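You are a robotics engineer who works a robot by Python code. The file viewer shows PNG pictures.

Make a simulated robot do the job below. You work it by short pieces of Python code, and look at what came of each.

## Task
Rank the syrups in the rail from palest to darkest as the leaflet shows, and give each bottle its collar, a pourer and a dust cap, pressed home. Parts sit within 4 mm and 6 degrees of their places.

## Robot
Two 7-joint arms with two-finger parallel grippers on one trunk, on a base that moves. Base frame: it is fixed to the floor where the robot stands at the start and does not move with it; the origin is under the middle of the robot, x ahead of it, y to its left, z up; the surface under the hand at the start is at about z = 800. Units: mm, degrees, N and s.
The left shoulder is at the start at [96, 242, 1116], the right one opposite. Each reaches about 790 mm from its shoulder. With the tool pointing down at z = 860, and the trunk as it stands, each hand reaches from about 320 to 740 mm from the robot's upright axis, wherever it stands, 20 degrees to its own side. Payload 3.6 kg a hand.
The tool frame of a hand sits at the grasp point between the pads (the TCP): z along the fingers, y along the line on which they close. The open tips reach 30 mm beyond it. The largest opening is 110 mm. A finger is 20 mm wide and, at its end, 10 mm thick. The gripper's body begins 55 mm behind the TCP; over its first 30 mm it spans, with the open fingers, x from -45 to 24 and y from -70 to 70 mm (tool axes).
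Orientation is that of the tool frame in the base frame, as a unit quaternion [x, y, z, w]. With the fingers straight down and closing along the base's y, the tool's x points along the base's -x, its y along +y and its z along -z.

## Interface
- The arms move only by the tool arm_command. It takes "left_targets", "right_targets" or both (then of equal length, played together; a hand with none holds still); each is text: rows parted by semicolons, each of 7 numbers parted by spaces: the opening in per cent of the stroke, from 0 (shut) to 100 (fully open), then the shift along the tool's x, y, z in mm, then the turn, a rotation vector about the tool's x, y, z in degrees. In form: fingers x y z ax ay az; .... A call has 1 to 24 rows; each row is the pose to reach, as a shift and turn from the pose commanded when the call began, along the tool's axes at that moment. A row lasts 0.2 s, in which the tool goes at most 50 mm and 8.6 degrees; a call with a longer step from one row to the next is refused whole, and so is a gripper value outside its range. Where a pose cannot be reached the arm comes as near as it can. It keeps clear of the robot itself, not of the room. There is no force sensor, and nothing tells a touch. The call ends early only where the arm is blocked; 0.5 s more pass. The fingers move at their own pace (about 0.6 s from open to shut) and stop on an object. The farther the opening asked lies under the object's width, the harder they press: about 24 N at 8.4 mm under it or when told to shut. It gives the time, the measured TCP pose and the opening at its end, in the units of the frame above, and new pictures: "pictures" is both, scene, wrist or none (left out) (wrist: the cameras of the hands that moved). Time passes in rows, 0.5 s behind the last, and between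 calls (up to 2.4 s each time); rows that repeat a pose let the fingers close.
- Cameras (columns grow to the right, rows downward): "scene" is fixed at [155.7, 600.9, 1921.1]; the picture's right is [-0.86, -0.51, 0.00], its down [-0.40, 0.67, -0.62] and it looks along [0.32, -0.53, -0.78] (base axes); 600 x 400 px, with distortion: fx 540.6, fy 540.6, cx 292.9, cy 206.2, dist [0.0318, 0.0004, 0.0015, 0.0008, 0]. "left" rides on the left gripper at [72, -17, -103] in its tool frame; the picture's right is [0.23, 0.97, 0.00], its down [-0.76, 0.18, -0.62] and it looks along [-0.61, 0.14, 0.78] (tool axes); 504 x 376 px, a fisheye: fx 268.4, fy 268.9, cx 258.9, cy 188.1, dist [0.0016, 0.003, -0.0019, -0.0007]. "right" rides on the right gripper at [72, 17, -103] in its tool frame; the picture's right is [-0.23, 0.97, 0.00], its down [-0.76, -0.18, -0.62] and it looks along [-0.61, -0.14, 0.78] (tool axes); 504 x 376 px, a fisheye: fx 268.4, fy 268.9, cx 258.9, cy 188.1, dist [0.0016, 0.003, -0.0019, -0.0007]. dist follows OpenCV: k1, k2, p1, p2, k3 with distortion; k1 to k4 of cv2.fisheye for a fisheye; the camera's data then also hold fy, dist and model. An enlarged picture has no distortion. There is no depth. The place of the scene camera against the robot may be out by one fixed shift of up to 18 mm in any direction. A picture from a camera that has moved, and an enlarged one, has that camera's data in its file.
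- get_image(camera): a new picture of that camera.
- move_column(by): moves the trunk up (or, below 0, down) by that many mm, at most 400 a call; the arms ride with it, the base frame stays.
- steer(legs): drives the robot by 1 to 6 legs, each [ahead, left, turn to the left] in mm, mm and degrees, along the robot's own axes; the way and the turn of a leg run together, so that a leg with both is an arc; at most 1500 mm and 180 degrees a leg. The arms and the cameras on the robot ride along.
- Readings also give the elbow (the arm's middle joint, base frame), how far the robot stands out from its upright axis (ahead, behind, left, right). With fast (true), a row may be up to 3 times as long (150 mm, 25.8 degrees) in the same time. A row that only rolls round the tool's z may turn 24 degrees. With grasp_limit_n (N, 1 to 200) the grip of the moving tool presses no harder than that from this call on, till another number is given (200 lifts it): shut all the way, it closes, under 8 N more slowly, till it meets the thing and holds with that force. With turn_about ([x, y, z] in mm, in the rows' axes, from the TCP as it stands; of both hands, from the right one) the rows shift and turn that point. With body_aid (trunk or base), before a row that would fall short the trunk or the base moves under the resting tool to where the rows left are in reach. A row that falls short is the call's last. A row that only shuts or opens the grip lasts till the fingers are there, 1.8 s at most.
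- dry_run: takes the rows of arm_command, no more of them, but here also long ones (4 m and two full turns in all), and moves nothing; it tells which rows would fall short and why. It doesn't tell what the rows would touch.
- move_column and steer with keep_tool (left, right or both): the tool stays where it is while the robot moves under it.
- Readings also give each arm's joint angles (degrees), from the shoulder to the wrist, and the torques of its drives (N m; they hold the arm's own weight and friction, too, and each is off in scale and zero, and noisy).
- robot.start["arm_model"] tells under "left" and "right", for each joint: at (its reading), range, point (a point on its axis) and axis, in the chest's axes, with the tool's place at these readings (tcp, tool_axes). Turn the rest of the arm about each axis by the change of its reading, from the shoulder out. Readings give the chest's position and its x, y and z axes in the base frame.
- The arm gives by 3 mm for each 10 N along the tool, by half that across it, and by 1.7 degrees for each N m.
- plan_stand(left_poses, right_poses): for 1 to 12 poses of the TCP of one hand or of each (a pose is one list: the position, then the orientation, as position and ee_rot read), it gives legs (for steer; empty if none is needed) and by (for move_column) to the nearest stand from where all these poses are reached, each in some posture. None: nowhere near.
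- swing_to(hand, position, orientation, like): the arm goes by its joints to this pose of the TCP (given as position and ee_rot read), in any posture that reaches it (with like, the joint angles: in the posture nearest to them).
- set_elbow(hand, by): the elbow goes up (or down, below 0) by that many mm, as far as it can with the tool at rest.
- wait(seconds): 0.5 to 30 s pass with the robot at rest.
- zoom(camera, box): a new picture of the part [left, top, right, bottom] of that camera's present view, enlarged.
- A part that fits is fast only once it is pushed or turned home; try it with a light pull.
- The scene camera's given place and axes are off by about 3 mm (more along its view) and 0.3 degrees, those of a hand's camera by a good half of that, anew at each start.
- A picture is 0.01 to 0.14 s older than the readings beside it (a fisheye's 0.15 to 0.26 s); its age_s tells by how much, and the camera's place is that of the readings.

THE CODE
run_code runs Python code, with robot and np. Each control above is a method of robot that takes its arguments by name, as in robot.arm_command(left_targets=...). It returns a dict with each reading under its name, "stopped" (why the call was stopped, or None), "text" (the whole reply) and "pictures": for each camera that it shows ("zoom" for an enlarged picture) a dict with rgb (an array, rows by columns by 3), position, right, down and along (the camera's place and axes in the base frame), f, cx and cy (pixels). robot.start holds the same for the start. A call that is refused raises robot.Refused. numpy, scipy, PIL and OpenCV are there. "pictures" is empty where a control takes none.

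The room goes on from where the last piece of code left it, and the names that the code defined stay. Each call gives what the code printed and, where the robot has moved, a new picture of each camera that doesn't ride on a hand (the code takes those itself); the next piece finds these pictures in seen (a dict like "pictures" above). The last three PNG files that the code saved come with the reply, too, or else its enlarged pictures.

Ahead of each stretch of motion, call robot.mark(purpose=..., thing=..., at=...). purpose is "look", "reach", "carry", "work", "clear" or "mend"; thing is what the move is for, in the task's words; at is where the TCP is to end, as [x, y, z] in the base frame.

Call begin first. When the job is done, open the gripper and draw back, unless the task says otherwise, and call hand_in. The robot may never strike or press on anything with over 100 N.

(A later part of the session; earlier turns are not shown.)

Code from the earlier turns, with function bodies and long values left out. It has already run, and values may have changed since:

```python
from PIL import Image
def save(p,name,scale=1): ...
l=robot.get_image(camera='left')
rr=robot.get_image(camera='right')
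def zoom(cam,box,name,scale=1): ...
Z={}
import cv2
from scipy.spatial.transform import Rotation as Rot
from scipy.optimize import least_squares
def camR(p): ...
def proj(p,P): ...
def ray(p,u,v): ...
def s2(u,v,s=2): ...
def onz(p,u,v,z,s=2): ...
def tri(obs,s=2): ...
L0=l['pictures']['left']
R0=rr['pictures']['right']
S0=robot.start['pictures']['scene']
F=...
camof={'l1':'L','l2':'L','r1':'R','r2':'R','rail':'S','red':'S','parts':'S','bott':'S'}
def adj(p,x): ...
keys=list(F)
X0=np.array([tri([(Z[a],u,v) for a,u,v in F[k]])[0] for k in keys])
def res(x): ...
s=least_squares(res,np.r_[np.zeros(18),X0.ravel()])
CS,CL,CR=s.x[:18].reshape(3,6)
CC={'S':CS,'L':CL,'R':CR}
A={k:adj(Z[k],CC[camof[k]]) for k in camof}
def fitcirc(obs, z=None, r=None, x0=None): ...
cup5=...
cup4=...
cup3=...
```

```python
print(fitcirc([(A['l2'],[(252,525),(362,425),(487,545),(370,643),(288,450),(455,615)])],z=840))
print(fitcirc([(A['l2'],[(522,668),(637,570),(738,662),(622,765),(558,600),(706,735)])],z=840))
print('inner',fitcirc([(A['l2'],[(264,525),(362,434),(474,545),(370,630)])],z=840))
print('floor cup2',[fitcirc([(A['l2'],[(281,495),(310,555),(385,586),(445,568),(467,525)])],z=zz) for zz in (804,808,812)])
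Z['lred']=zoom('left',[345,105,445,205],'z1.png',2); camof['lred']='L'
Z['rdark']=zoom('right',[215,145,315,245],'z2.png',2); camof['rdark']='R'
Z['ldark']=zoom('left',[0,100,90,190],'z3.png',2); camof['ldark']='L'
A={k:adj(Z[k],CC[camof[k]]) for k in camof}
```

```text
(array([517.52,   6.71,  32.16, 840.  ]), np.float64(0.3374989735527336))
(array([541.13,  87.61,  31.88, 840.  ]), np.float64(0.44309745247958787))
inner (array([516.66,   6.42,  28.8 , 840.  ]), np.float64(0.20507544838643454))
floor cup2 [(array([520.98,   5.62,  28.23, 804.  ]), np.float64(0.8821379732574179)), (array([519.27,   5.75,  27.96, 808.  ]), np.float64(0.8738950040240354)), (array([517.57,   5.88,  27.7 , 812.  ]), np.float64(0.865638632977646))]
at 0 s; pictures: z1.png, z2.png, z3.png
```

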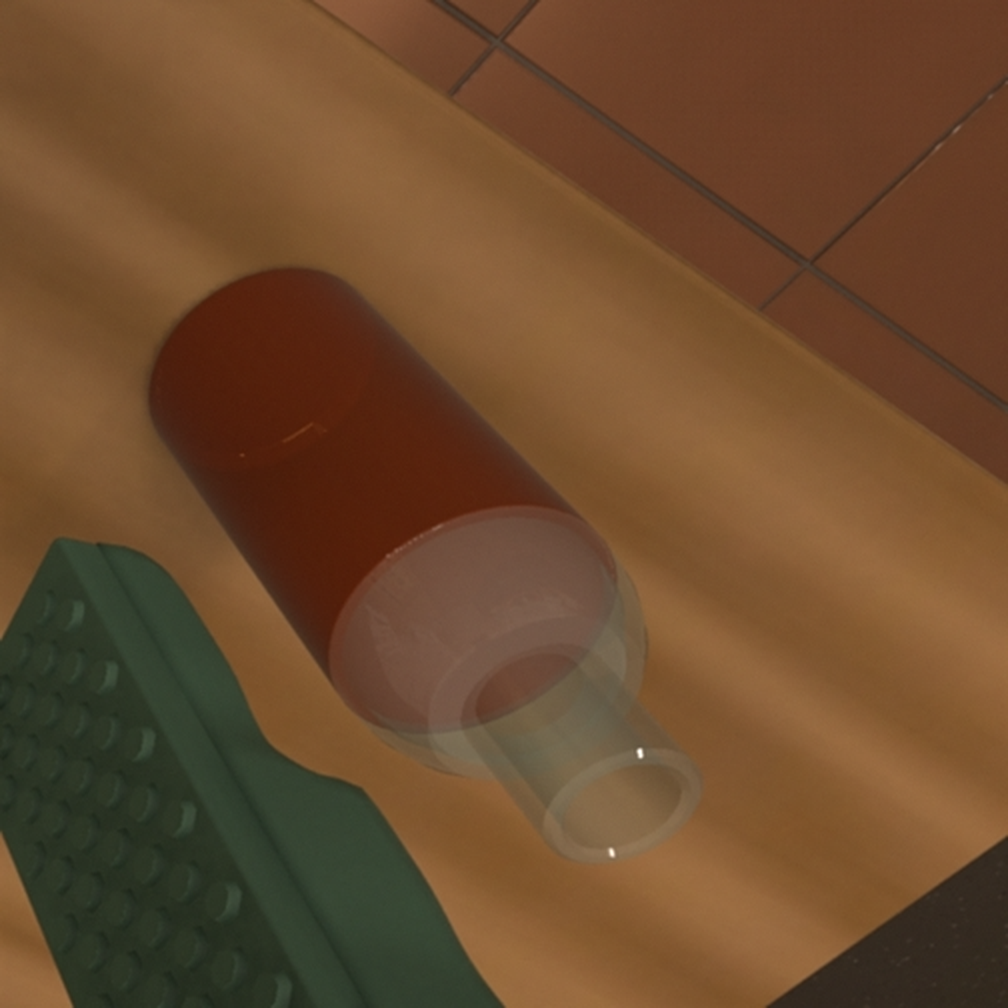

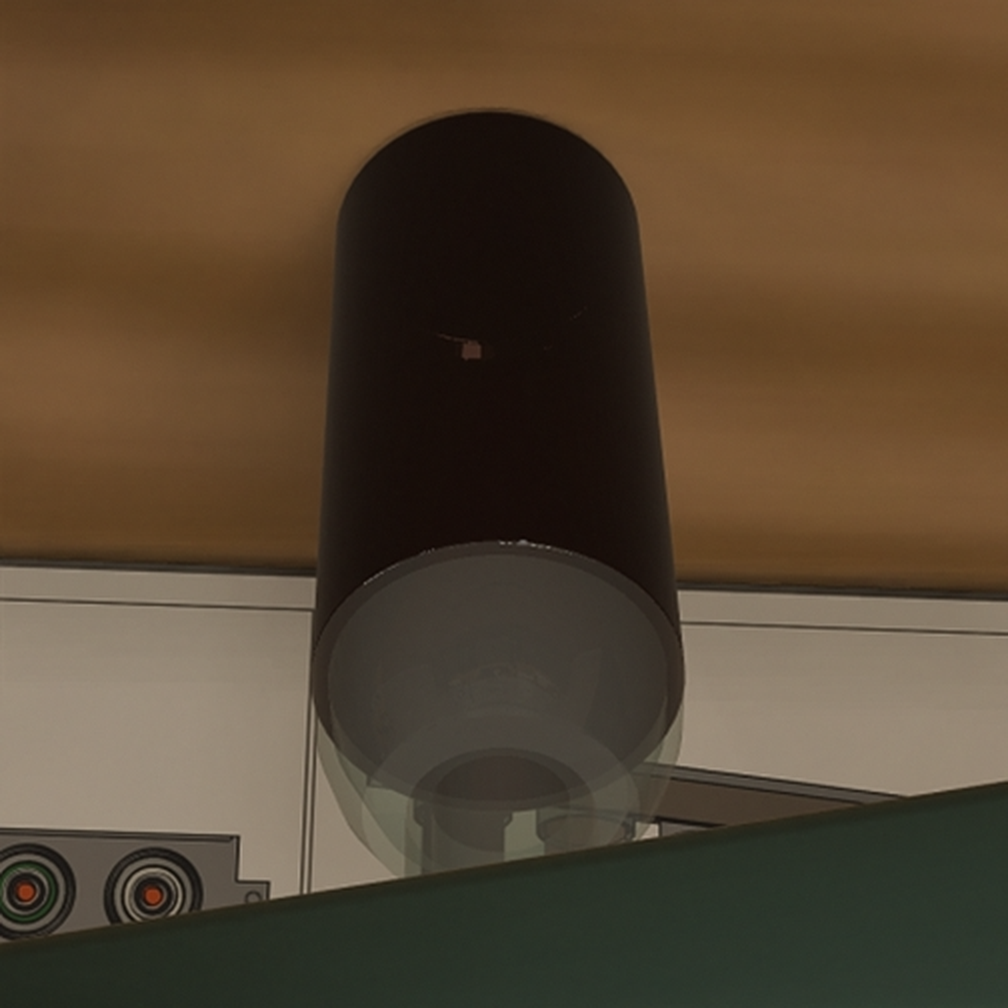

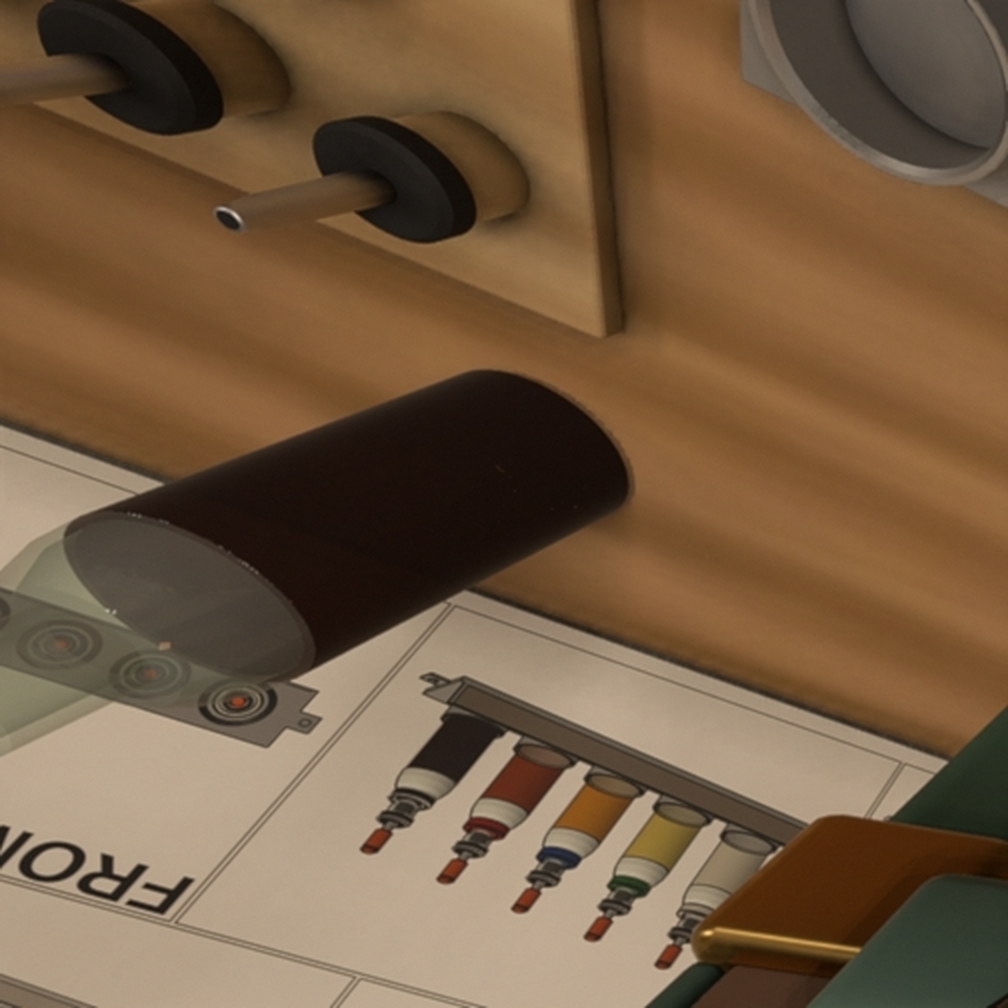

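```python
Z['sd']=zoom('scene',[315,90,365,140],'z1.png',2); camof['sd']='S'; A['sd']=adj(Z['sd'],CS)
print('red mouth',fitcirc([(A['lred'],[(542,822),(570,773),(650,747),(702,785),(670,838),(598,864)]),(A['red'],[(453,412),(495,373),(537,410),(495,449)])]))
print(tri([(A['lred'],622,805),(A['red'],495,411)]))
print('red liquid top',fitcirc([(A['lred'],[(329,665),(400,550),(515,505),(617,575),(430,734)]),(A['red'],[(440,530),(505,570),(570,545),(598,490)])]))
for zz in (800,803):
  print('red base',fitcirc([(A['lred'],[(149,390),(175,320),(235,278),(295,266),(345,280)])],z=zz),fitcirc([(A['red'],[(478,672),(510,696),(545,701),(590,683),(621,630)])],z=zz))
print('dark liquid',fitcirc([(A['rdark'],[(313,680),(380,572),(500,540),(620,575),(685,680),(500,813)]),(A['ldark'],[(65,540),(120,511),(230,550),(316,650),(270,682),(130,622)])]))
print('dark base',fitcirc([(A['rdark'],[(340,205),(400,135),(490,108),(580,135),(634,200)]),(A['ldark'],[(490,369),(550,387),(610,435),(633,485)])]))
```

```text
red mouth (array([490.71, 279.86,  13.05, 974.03]), np.float64(0.8861983759565621))
(array([490.5, 280. , 974. ]), [0.2, 0.2])
red liquid top (array([490.32, 279.64,  26.81, 917.14]), np.float64(0.40261877314862105))
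red base (array([491.34, 281.08,  26.36, 800.  ]), np.float64(0.49623900141221355)) (array([492.33, 278.68,  27.22, 800.  ]), np.float64(0.06524508723800437))
red base (array([490.27, 279.27,  26.17, 803.  ]), np.float64(0.49278902111380063)) (array([491.42, 279.52,  27.15, 803.  ]), np.float64(0.06507023462955175))
dark liquid (array([ 614.47, -411.83,   26.68,  916.9 ]), np.float64(0.8967574165545606))
dark base (array([ 614.96, -411.88,   26.94,  804.4 ]), np.float64(0.32120654806103843))
at 0 s; pictures: z1.png
```

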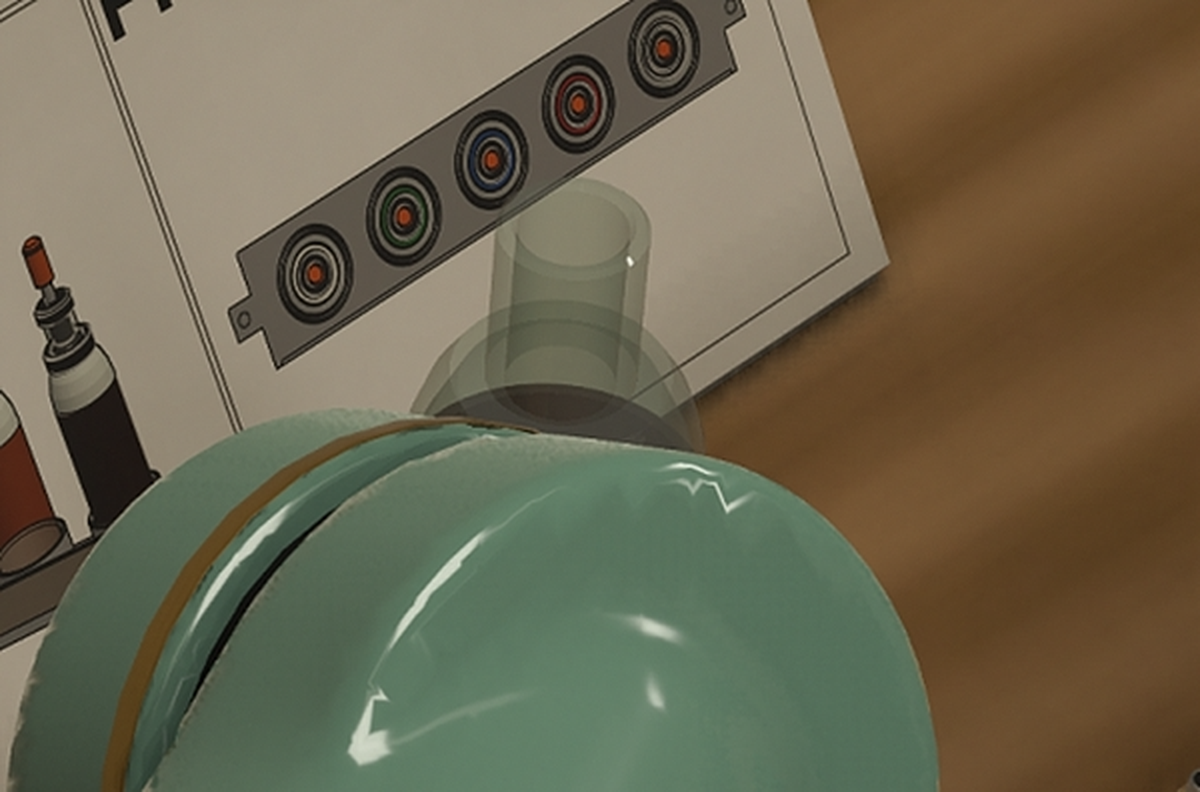

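```python
print('dark mouth',onz(A['sd'],572,230,974))
for n,m,lq in (('clear',(407,438),[(377,530),(445,580),(509,520),(442,474)]),('amber',(600,213),[(566,305),(622,351),(688,300)]),('yellow',(505,67),[(475,160),(530,203),(594,160),(535,117)])):
    print(n,onz(A['bott'],*m,974),fitcirc([(A['bott'],lq)],z=917))
S0a=adj(S0,CS)
for n,uv in (('leaflet BL',(256,175)),('leaflet BR',(359,107)),('leaflet back L',(215,142)),('wall1',(0,258)),('wall2',(200,143)),('edge1',(268,382)),('edge2',(455,222))):
    print(n,onz(S0a,*uv,802,s=1))
print(onz(A['bott'],30,508,802),onz(A['bott'],830,25,802),onz(A['red'],660,785,802),onz(A['red'],990,495,802))
# leaflet top corners
for zz in (1000,1030,1060): print(zz,onz(S0a,211,75,zz,s=1),onz(S0a,329,11,zz,s=1))
# shoulder ledge of bottle
print('ledge',fitcirc([(A['lred'],[(428,715),(460,668),(545,642),(600,655)])],z=940))
```

```text
dark mouth [ 615.24 -413.44  974.  ]
clear [848.19 149.06 974.  ] (array([846.61, 149.4 ,  26.92, 917.  ]), np.float64(0.41110604623115776))
amber [860.34  17.37 974.  ] (array([858.83,  18.08,  26.16, 917.  ]), np.float64(2.022344691710032e-06))
yellow [950.93 -27.77 974.  ] (array([949.16, -27.35,  26.64, 917.  ]), np.float64(0.043128722163391586))
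leaflet BL [ 756.06 -217.38  802.  ]
leaflet BR [ 638.83 -618.95  802.  ]
leaflet back L [ 930.35 -263.64  802.  ]
wall1 [1140.16  332.19  802.  ]
wall2 [ 965.34 -237.65  802.  ]
edge1 [412.54 255.87 802.  ]
edge2 [ 225.85 -346.85  802.  ]
[1094.37  187.86  802.  ] [ 972.15 -251.16  802.  ] [425.91 304.67 802.  ] [382.8  158.39 802.  ]
1000 [ 953.14 -314.03 1000.  ] [ 829.23 -750.68 1000.  ]
1030 [ 926.99 -284.5  1030.  ] [ 807.12 -706.92 1030.  ]
1060 [ 900.85 -254.97 1060.  ] [ 785.01 -663.17 1060.  ]
ledge (array([495.04, 280.2 ,  16.68, 940.  ]), np.float64(0.7166544900012113))
at 0 s; pictures: none, as the robot has not moved
```

```python
TH=np.radians(-16.0); U=np.array([np.cos(TH),np.sin(TH),0]); V=np.array([-np.sin(TH),np.cos(TH),0])
def ori(yaw=-16,tilt=0):
    # fingers down; tilt>0 points the fingers forward (along yaw)
    return Rot.from_euler('z',yaw,degrees=True)*Rot.from_euler('y',-tilt,degrees=True)*Rot.from_quat([0,1,0,0])
def pose(p,R): return [float(a) for a in p]+[float(a) for a in R.as_quat()]
B={'clear':(847.5,149.2),'yellow':(950,-27.5),'amber':(859.5,17.7),'red':(490.5,279.8),'dark':(614.8,-412.2)}
CUP=[np.array([494.4,-74.7])+V[:2]*84.3*(2-i) for i in range(5)]; print(CUP)
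for tilt in (0,20,35,50):
    for names in (['yellow'],['clear','amber'],['yellow','clear','amber']):
        r=robot.plan_stand(left_poses=[pose([*B[n],960],ori(-16,tilt)) for n in names]+[pose([*CUP[0],965],ori(-16,tilt)),pose([*CUP[2],965],ori(-16,tilt))])
        print(tilt,names,r['text'][:300])
```

```text
[array([540.87,  87.37]), array([517.64,   6.33]), array([494.4, -74.7]), array([ 471.16, -155.73]), array([ 447.93, -236.77])]
0 ['yellow'] legs: [[225.0, 75.0, 0.0], [0.0, 0.0, -90.0]]
by: 300.0
0 ['clear', 'amber'] legs: [[225.0, 150.0, 0.0], [0.0, 0.0, -30.0]]
by: 0.0
0 ['yellow', 'clear', 'amber'] legs: [[225.0, 75.0, 0.0], [0.0, 0.0, -90.0]]
by: 300.0
20 ['yellow'] legs: [[225.0, 75.0, 0.0], [0.0, 0.0, -90.0]]
by: 300.0
20 ['clear', 'amber'] legs: [[150.0, 150.0, 0.0], [0.0, 0.0, -30.0]]
by: 0.0
20 ['yellow', 'clear', 'amber'] legs: [[75.0, 150.0, 0.0], [0.0, 0.0, -60.0]]
by: -200.0
35 ['yellow'] legs: [[225.0, 75.0, 0.0], [0.0, 0.0, -90.0]]
by: 300.0
35 ['clear', 'amber'] legs: [[150.0, 225.0, 0.0], [0.0, 0.0, -30.0]]
by: -100.0
35 ['yellow', 'clear', 'amber'] legs: [[225.0, 75.0, 0.0], [0.0, 0.0, -60.0]]
by: 300.0
50 ['yellow'] legs: [[150.0, 75.0, 0.0], [0.0, 0.0, -90.0]]
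by: 200.0
50 ['clear', 'amber'] legs: [[150.0, -75.0, 0.0], [0.0, 0.0, -30.0]]
by: 200.0
50 ['yellow', 'clear', 'amber'] legs: [[150.0, 225.0, 0.0], [0.0, 0.0, -30.0]]
by: -100.0
at 0 s; pictures: scene
```

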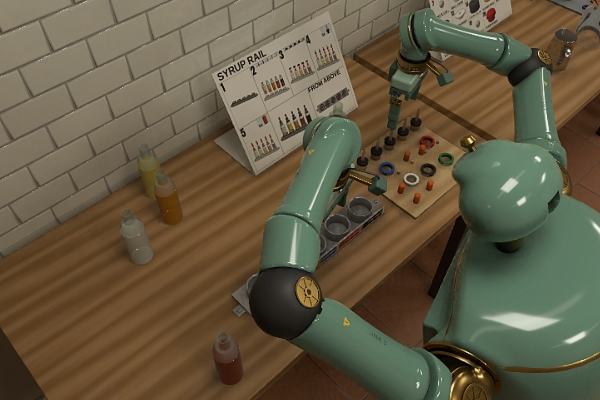

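```python
zoom('left',[200,0,440,120],'z1.png',2)
zoom('scene',[380,190,520,400],'z2.png',2)
zoom('scene',[0,240,240,400],'z3.png',2)
AM=robot.start['arm_model']
def fk(hand,q,full=False):
    m=AM[hand]; R=np.eye(3); t=np.zeros(3); pts=[]
    for i in range(7):
        a=np.array(m['axis'][i]); a/=np.linalg.norm(a); p=np.array(m['point'][i])
        pts.append(R@p+t)
        Ri=Rot.from_rotvec(a*np.radians(q[i]-m['at'][i])).as_matrix()
        t=t+R@(p-Ri@p); R=R@Ri
    P=R@np.array(m['tcp'])+t; T=R@np.array(m['tool_axes']).T
    return (P,T,np.array(pts)) if full else (P,T)
st=robot.start
Cp=np.array(st['chest position']); Ca=np.array(st['chest axes']).T
for h in('left','right'):
    P,T,pts=fk(h,st[h+'_joint angles'],True); print(Ca@P+Cp,(Ca@T).round(2)); print(pts@Ca.T+Cp)
```

```text
[ 410.23   36.21 1128.58] [[-1.  0.  0.]
 [ 0.  1.  0.]
 [-0.  0. -1.]]
[[  97.17  172.9  1115.5 ]
 [  97.17  240.9  1115.51]
 [ 162.96  270.72 1175.03]
 [ 326.86  313.23 1316.06]
 [ 368.62  227.08 1329.58]
 [ 410.13   36.03 1318.62]
 [ 410.15   36.08 1263.64]]
[ 427.45 -377.8  1088.16] [[-1.  0.  0.]
 [ 0.  1. -0.]
 [-0. -0. -1.]]
[[  97.2  -174.5  1115.52]
 [  97.2  -242.5  1115.51]
 [ 123.22 -331.72 1127.05]
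 [ 208.66 -530.9  1166.55]
 [ 289.62 -497.54 1207.48]
 [ 427.38 -377.62 1278.18]
 [ 427.42 -377.61 1223.19]]
at 0 s; pictures: z1.png, z2.png, z3.png
```

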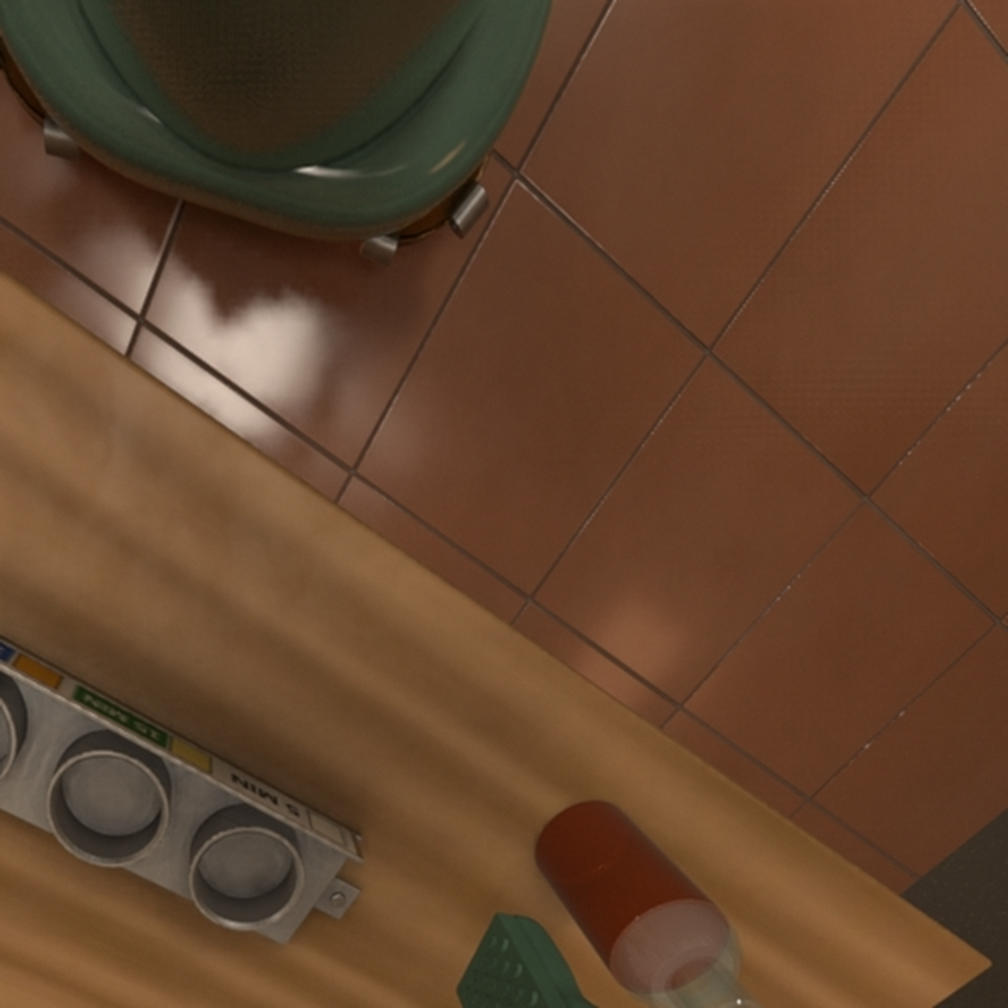

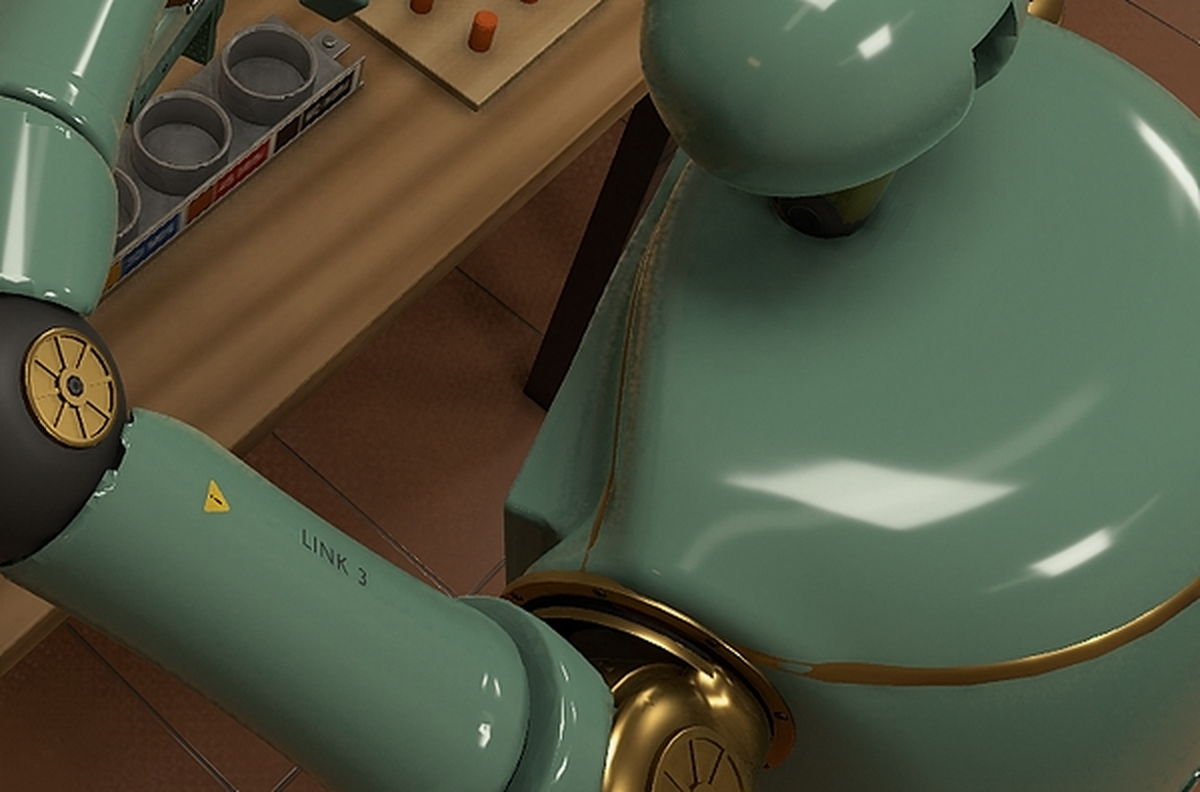

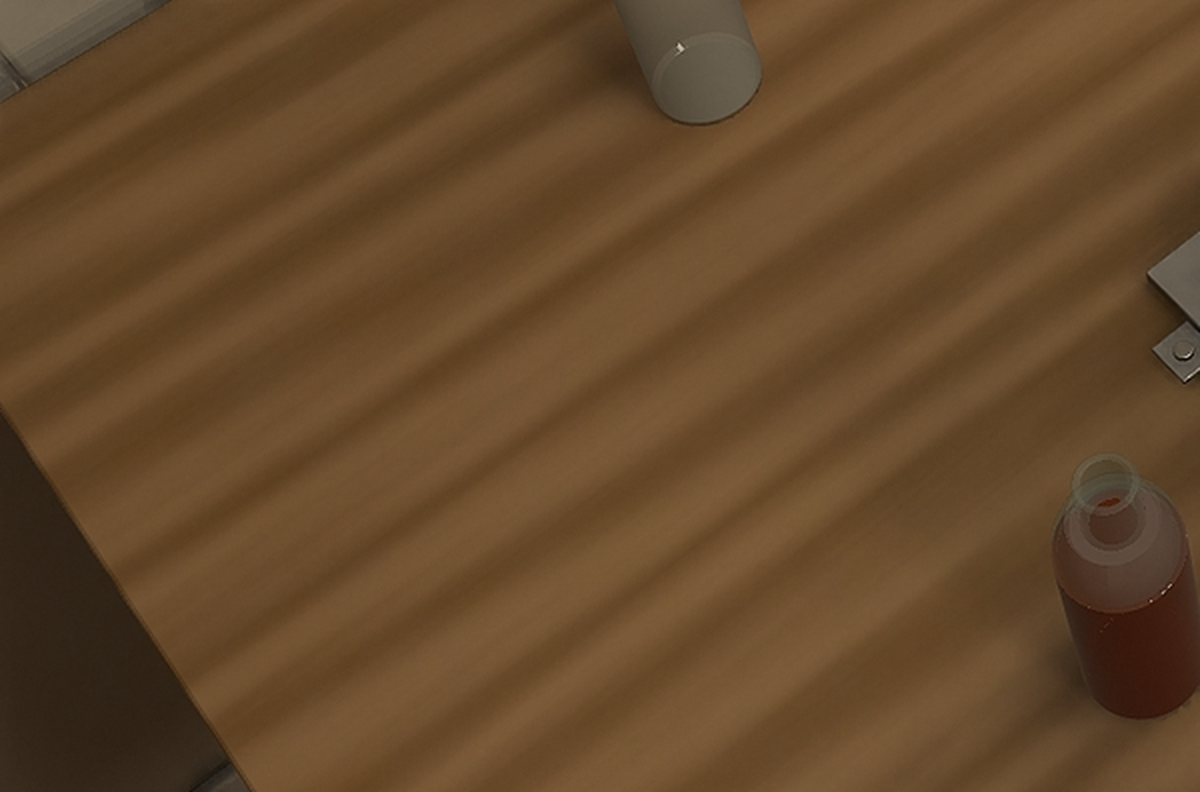

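```python
zw=zoom('left',[0,0,504,100],'z1.png',2); print({k:v for k,v in zw.items() if k!='rgb'})
zw2=zoom('right',[0,0,504,100],'z2.png',2)
print(onz(S0a,423,324,900,s=1),onz(S0a,423,324,1000,s=1),onz(S0a,423,324,800,s=1))
r=robot.dry_run(left_targets="100 -400 0 150 0 0 0"); print(r)
```

```text
{'position': array([ 338.7,   19.6, 1231.3]), 'right': array([-0.23,  0.97,  0.  ]), 'down': array([0.76, 0.18, 0.62]), 'along': array([ 0.61,  0.14, -0.78]), 'f': 117.5, 'cx': 251.8, 'cy': 251.8, 'age_s': 0.255}
[182.58  19.19 900.  ] [ 179.45   75.33 1000.  ] [185.71 -36.95 800.  ]
{'stopped': None, 'text': 'left hand would fall short: row 1 (row 1: the arm is stretched; short by 172.0 mm and 0.0 degrees; no clear posture reaches the last pose from here; it does with the base 200.0 mm ahead and 0.0 to the left; with body_aid the robot looks for a place from which the rows are in reach)', 'left hand would fall short': 'row 1 (row 1: the arm is stretched; short by 172.0 mm and 0.0 degrees; no clear posture reaches the last pose from here; it does with the base 200.0 mm ahead and 0.0 to the left; with body_aid the robot looks for a place from which the rows are in reach)', 'pictures': {}}
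at 0 s; pictures: scene, z1.png, z2.png
```

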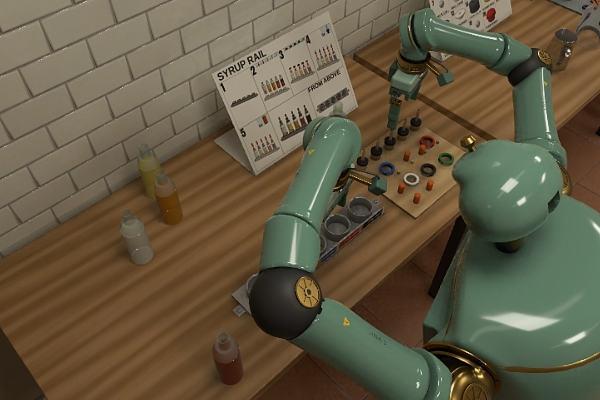

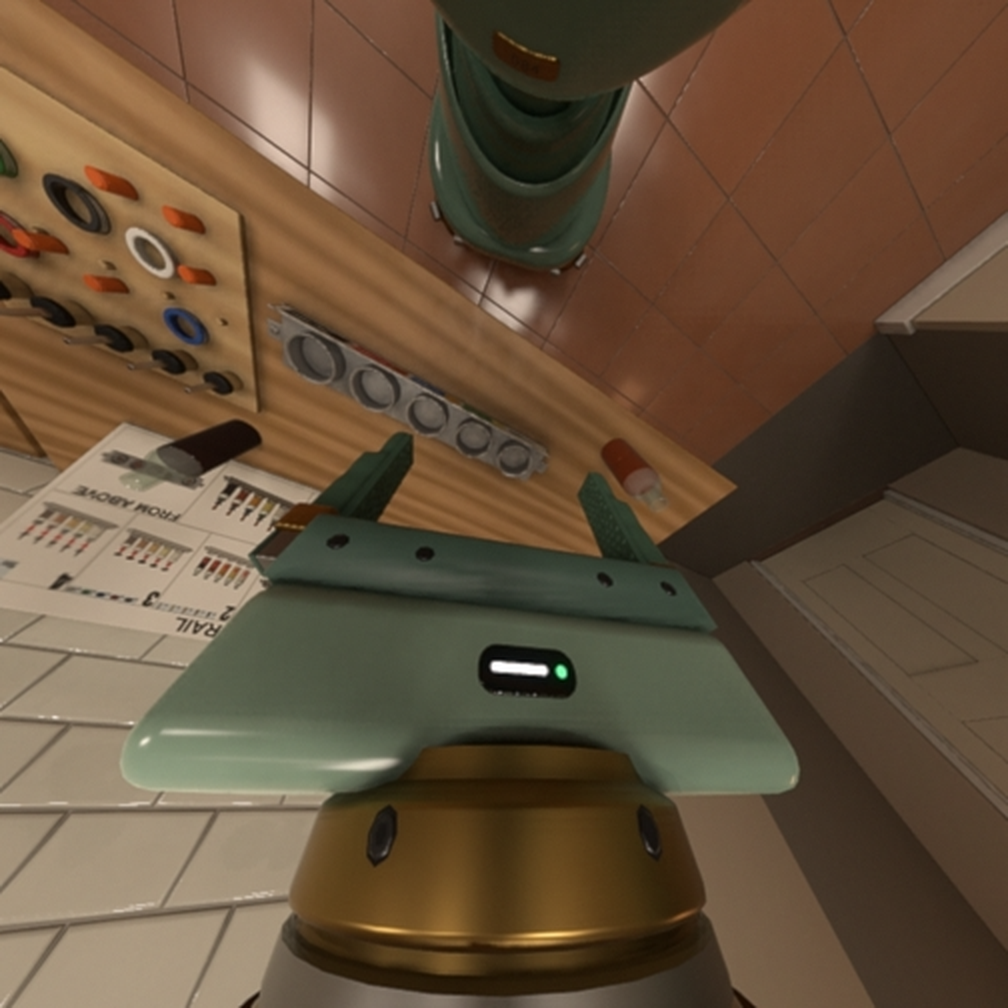

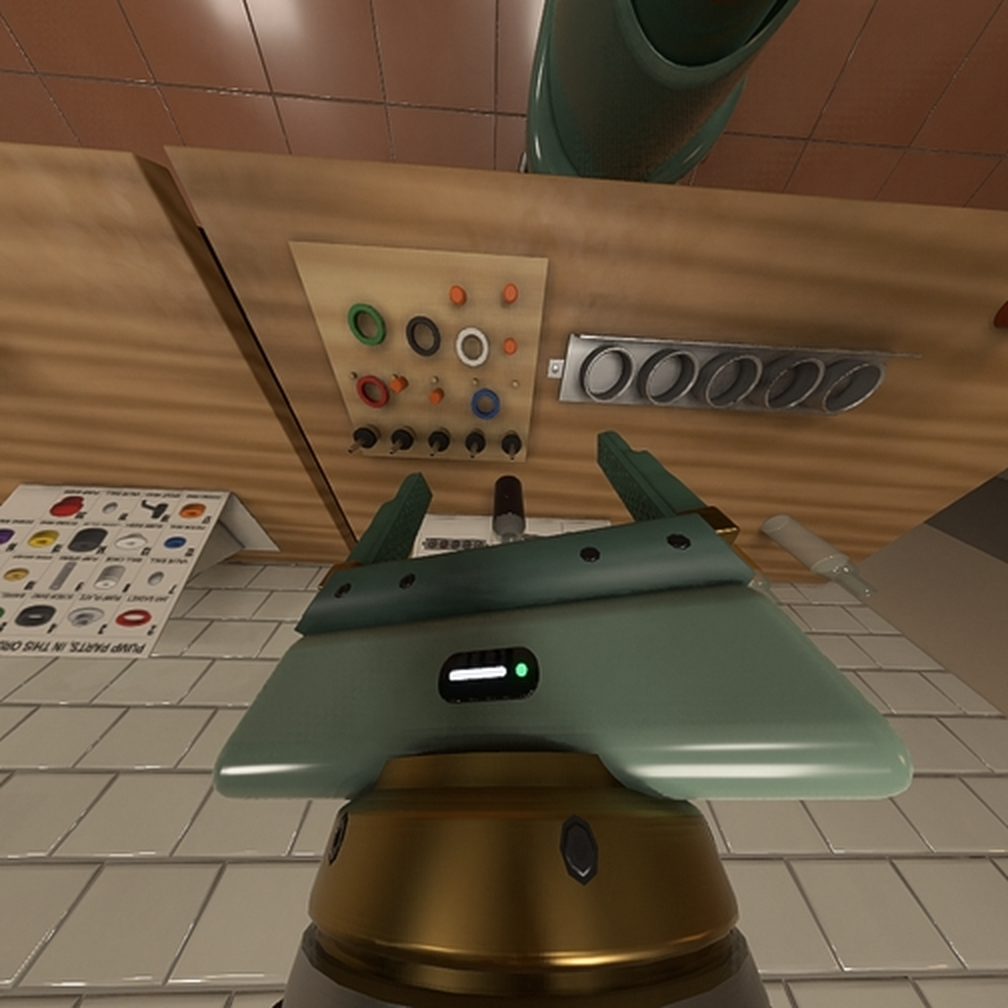

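```python
print(tri([(zw,522,186),(zw2,700,66)]), tri([(zw,522,186),(zw2,720,58)]), tri([(zw,522,186),(zw2,680,62)]))
for z in (500,600,700,760,800,900): print(z,onz(zw,522,186,z),onz(zw,545,96,z),onz(zw,515,245,z))
print(onz(zw,520,268,150),onz(zw,520,268,0))
for z in (600,700,760,800): print(z,onz(zw2,745,85,z),onz(zw2,700,66,z),onz(zw2,795,5,z),onz(zw2,640,25,z))
```

```text
(array([129.2,   8.2, 473. ]), [3.7, 3.7]) (array([144. ,   9. , 522.9]), [2.5, 2.5]) (array([105.1,   6.2, 411.1]), [10.8, 10.8])
500 [140.33   8.94 500.  ] [ 42.61  20.97 500.  ] [217.72  15.58 500.  ]
600 [167.46  10.4  600.  ] [ 83.1   20.79 600.  ] [234.27  16.13 600.  ]
700 [194.58  11.85 700.  ] [123.59  20.6  700.  ] [250.81  16.68 700.  ]
760 [210.86  12.73 760.  ] [147.88  20.49 760.  ] [260.73  17.01 760.  ]
800 [221.71  13.31 800.  ] [164.08  20.41 800.  ] [267.35  17.23 800.  ]
900 [248.83  14.77 900.  ] [204.56  20.22 900.  ] [283.89  17.78 900.  ]
[205.56  42.67 150.  ] [187.09  45.87   0.  ]
600 [193.83   4.89 600.  ] [166.19 -56.84 600.  ] [150.93  42.97 600.  ] [ 121.43 -135.56  600.  ]
700 [221.36 -56.9  700.  ] [ 198.41 -108.17  700.  ] [185.73 -25.26 700.  ] [ 161.23 -173.56  700.  ]
760 [237.88 -93.97 760.  ] [ 217.74 -138.97  760.  ] [206.62 -66.21 760.  ] [ 185.1  -196.35  760.  ]
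800 [ 248.9  -118.68  800.  ] [ 230.63 -159.5   800.  ] [220.54 -93.5  800.  ] [ 201.02 -211.55  800.  ]
at 0 s; pictures: none, as the robot has not moved
```

```python
from PIL import ImageDraw
def circ(c,r,z,n=72):
    a=np.linspace(0,2*np.pi,n); return np.stack([c[0]+r*np.cos(a),c[1]+r*np.sin(a),np.full(n,z)],1)
def overlay(p,curves,name,s=2,gam=1.0,dots=True):
    a=np.asarray(p['rgb']).astype(float)/255
    im=Image.fromarray((255*a**gam).astype(np.uint8)); im=im.resize((im.width*s,im.height*s),Image.LANCZOS); d=ImageDraw.Draw(im)
    cols=['cyan','yellow','magenta','lime','white','red','blue']
    for i,C in enumerate(curves):
        uv=(proj(p,C)+.5)*s-.5
        for u,v in uv: d.ellipse([u-1,v-1,u+1,v+1],fill=cols[i%7])
    im.save(name)
c=B['red']
prof=[(27,802),(27,917),(18.5,942),(13,942),(13,974),(9.5,974)]
overlay(A['lred'],[circ(c,r,z,48) for r,z in prof],'z1.png',gam=.7)
overlay(A['sd'],[circ((615.2,-413.4),r,z,48) for r,z in prof],'z2.png',gam=.7)
zz=adj(zoom('scene',[110,200,160,250],'t.png'),CS)
overlay(zz,[circ((848.2,149.1),r,z,48) for r,z in prof],'z3.png',gam=.7)
```

```text
at 0 s; pictures: z2.png, t.png, z3.png
```

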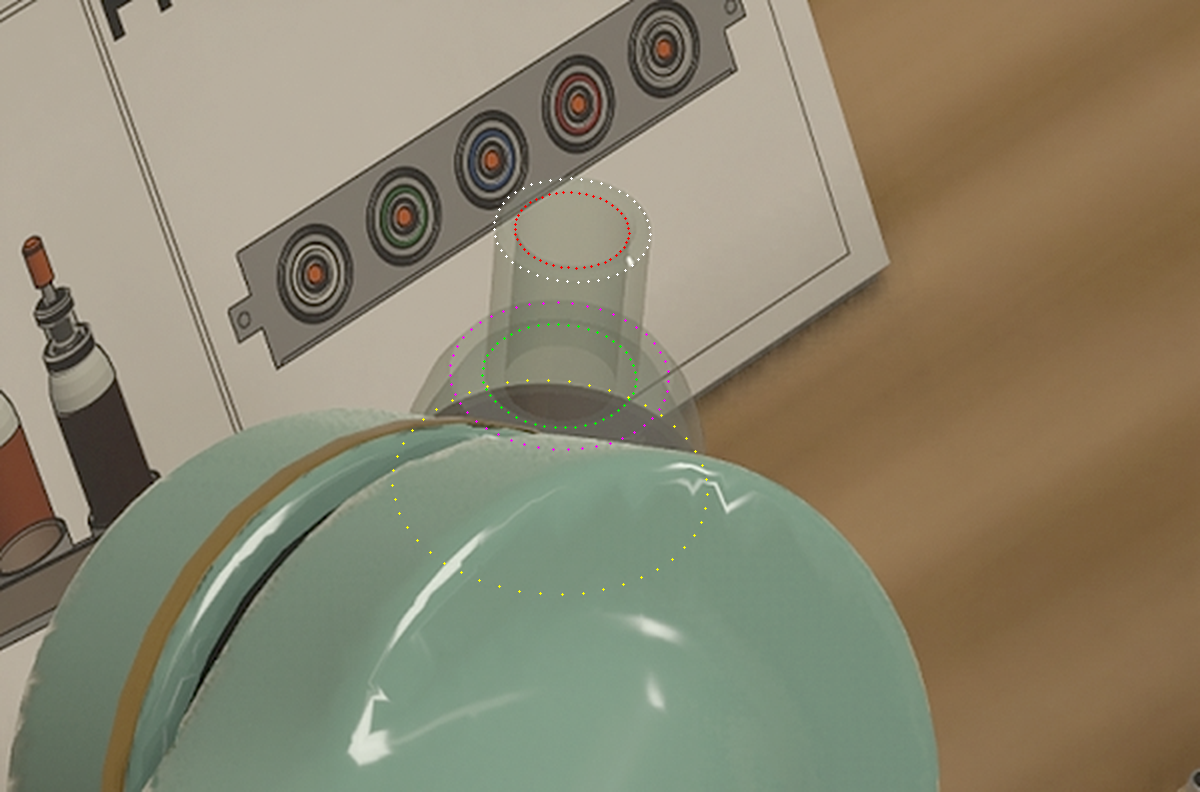

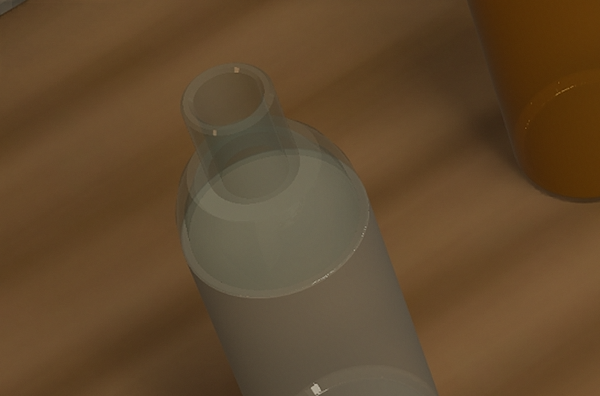

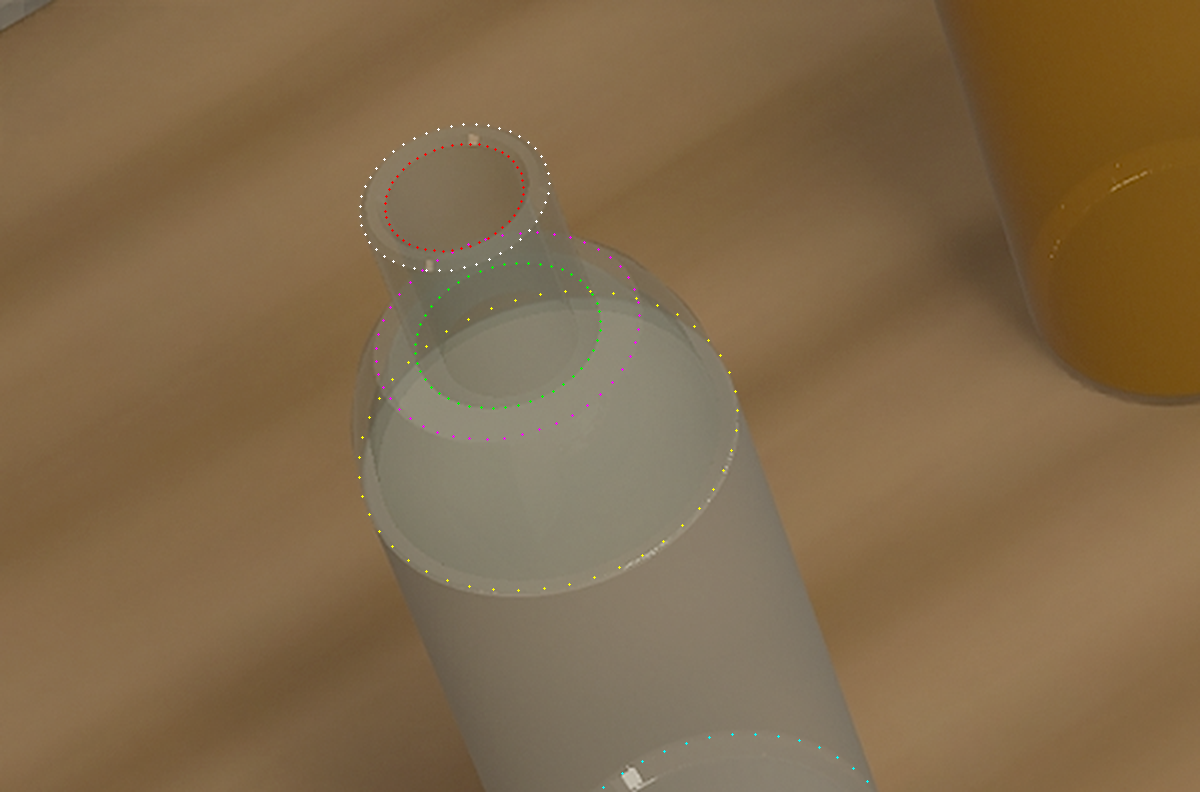

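```python
Z['lf1']=zoom('left',[115,95,195,175],'z1.png',2)
Z['lf2']=zoom('left',[320,140,400,220],'z2.png',2)
def toolpose(r,h): return np.array(r[h+'_position'],float),Rot.from_quat(r[h+'_ee_rot'])
print(l['text'])
for h,p in(('left',L0),('right',R0)):
    P,R=toolpose(robot.start,h); print(R.inv().apply(p['position']-P), R.inv().as_matrix()@camR(p))
```

```text
taken
[  71.53  -17.36 -102.4 ] [[ 0.23 -0.76 -0.61]
 [ 0.97  0.18  0.14]
 [-0.   -0.62  0.78]]
[  71.2   17.1 -101.5] [[-0.23 -0.76 -0.61]
 [ 0.97 -0.18 -0.14]
 [ 0.   -0.62  0.78]]
at 0 s; pictures: z1.png, z2.png
```

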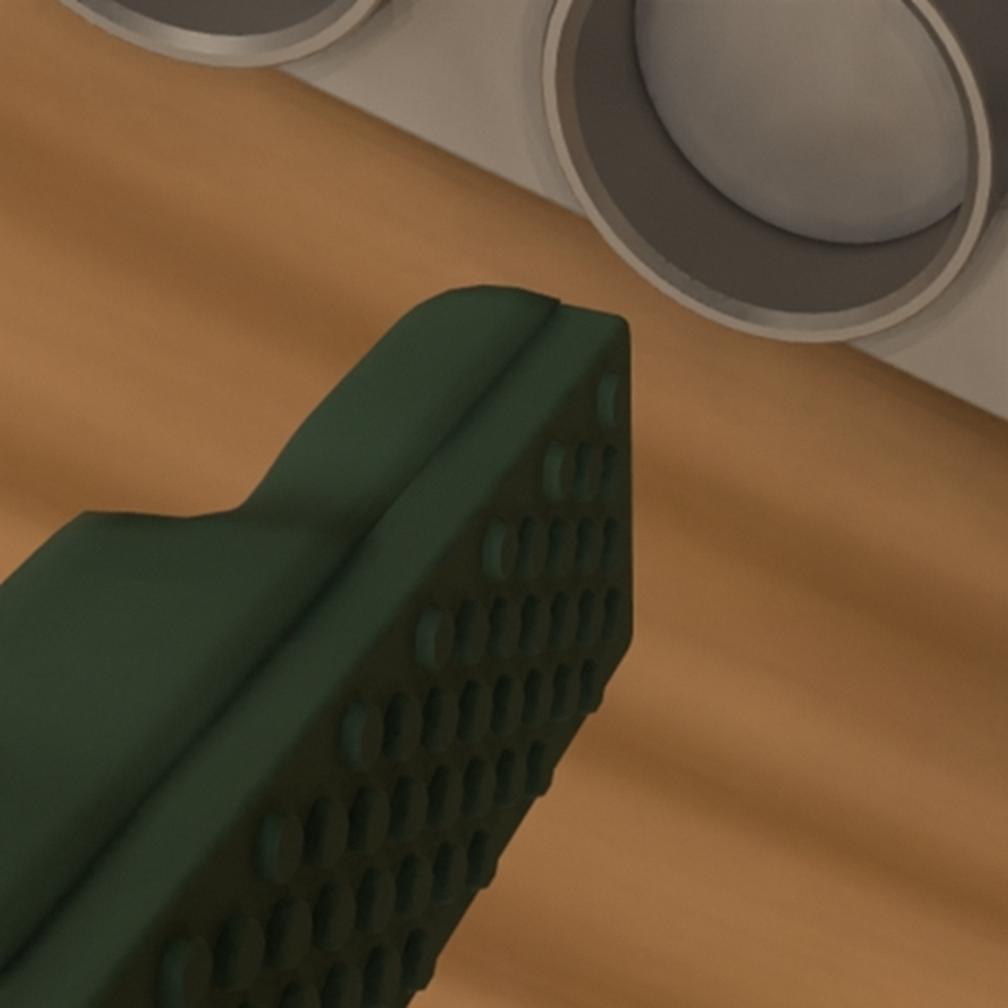

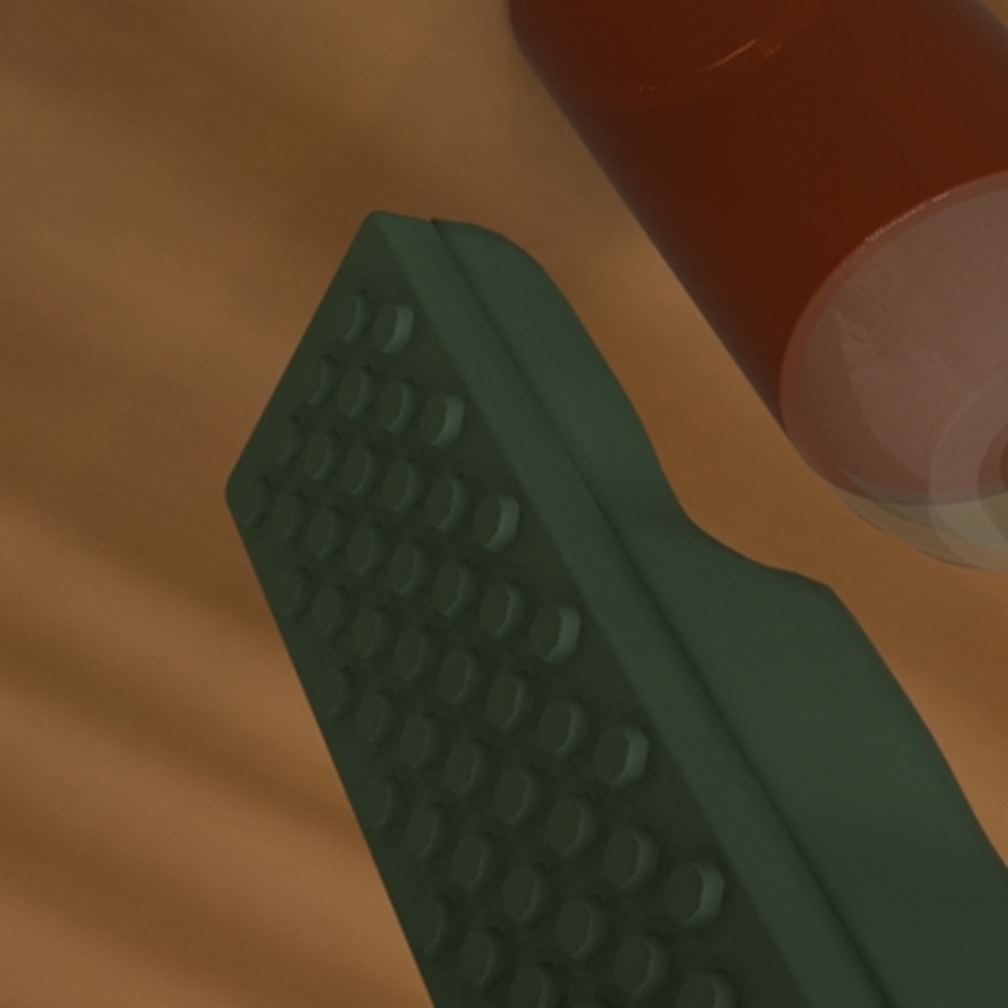

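```python
Z['rf1']=zoom('right',[120,140,200,220],'z1.png',2)
Z['rf2']=zoom('right',[340,95,420,175],'z2.png',2)
```

```text
at 0 s; pictures: z1.png, z2.png
```

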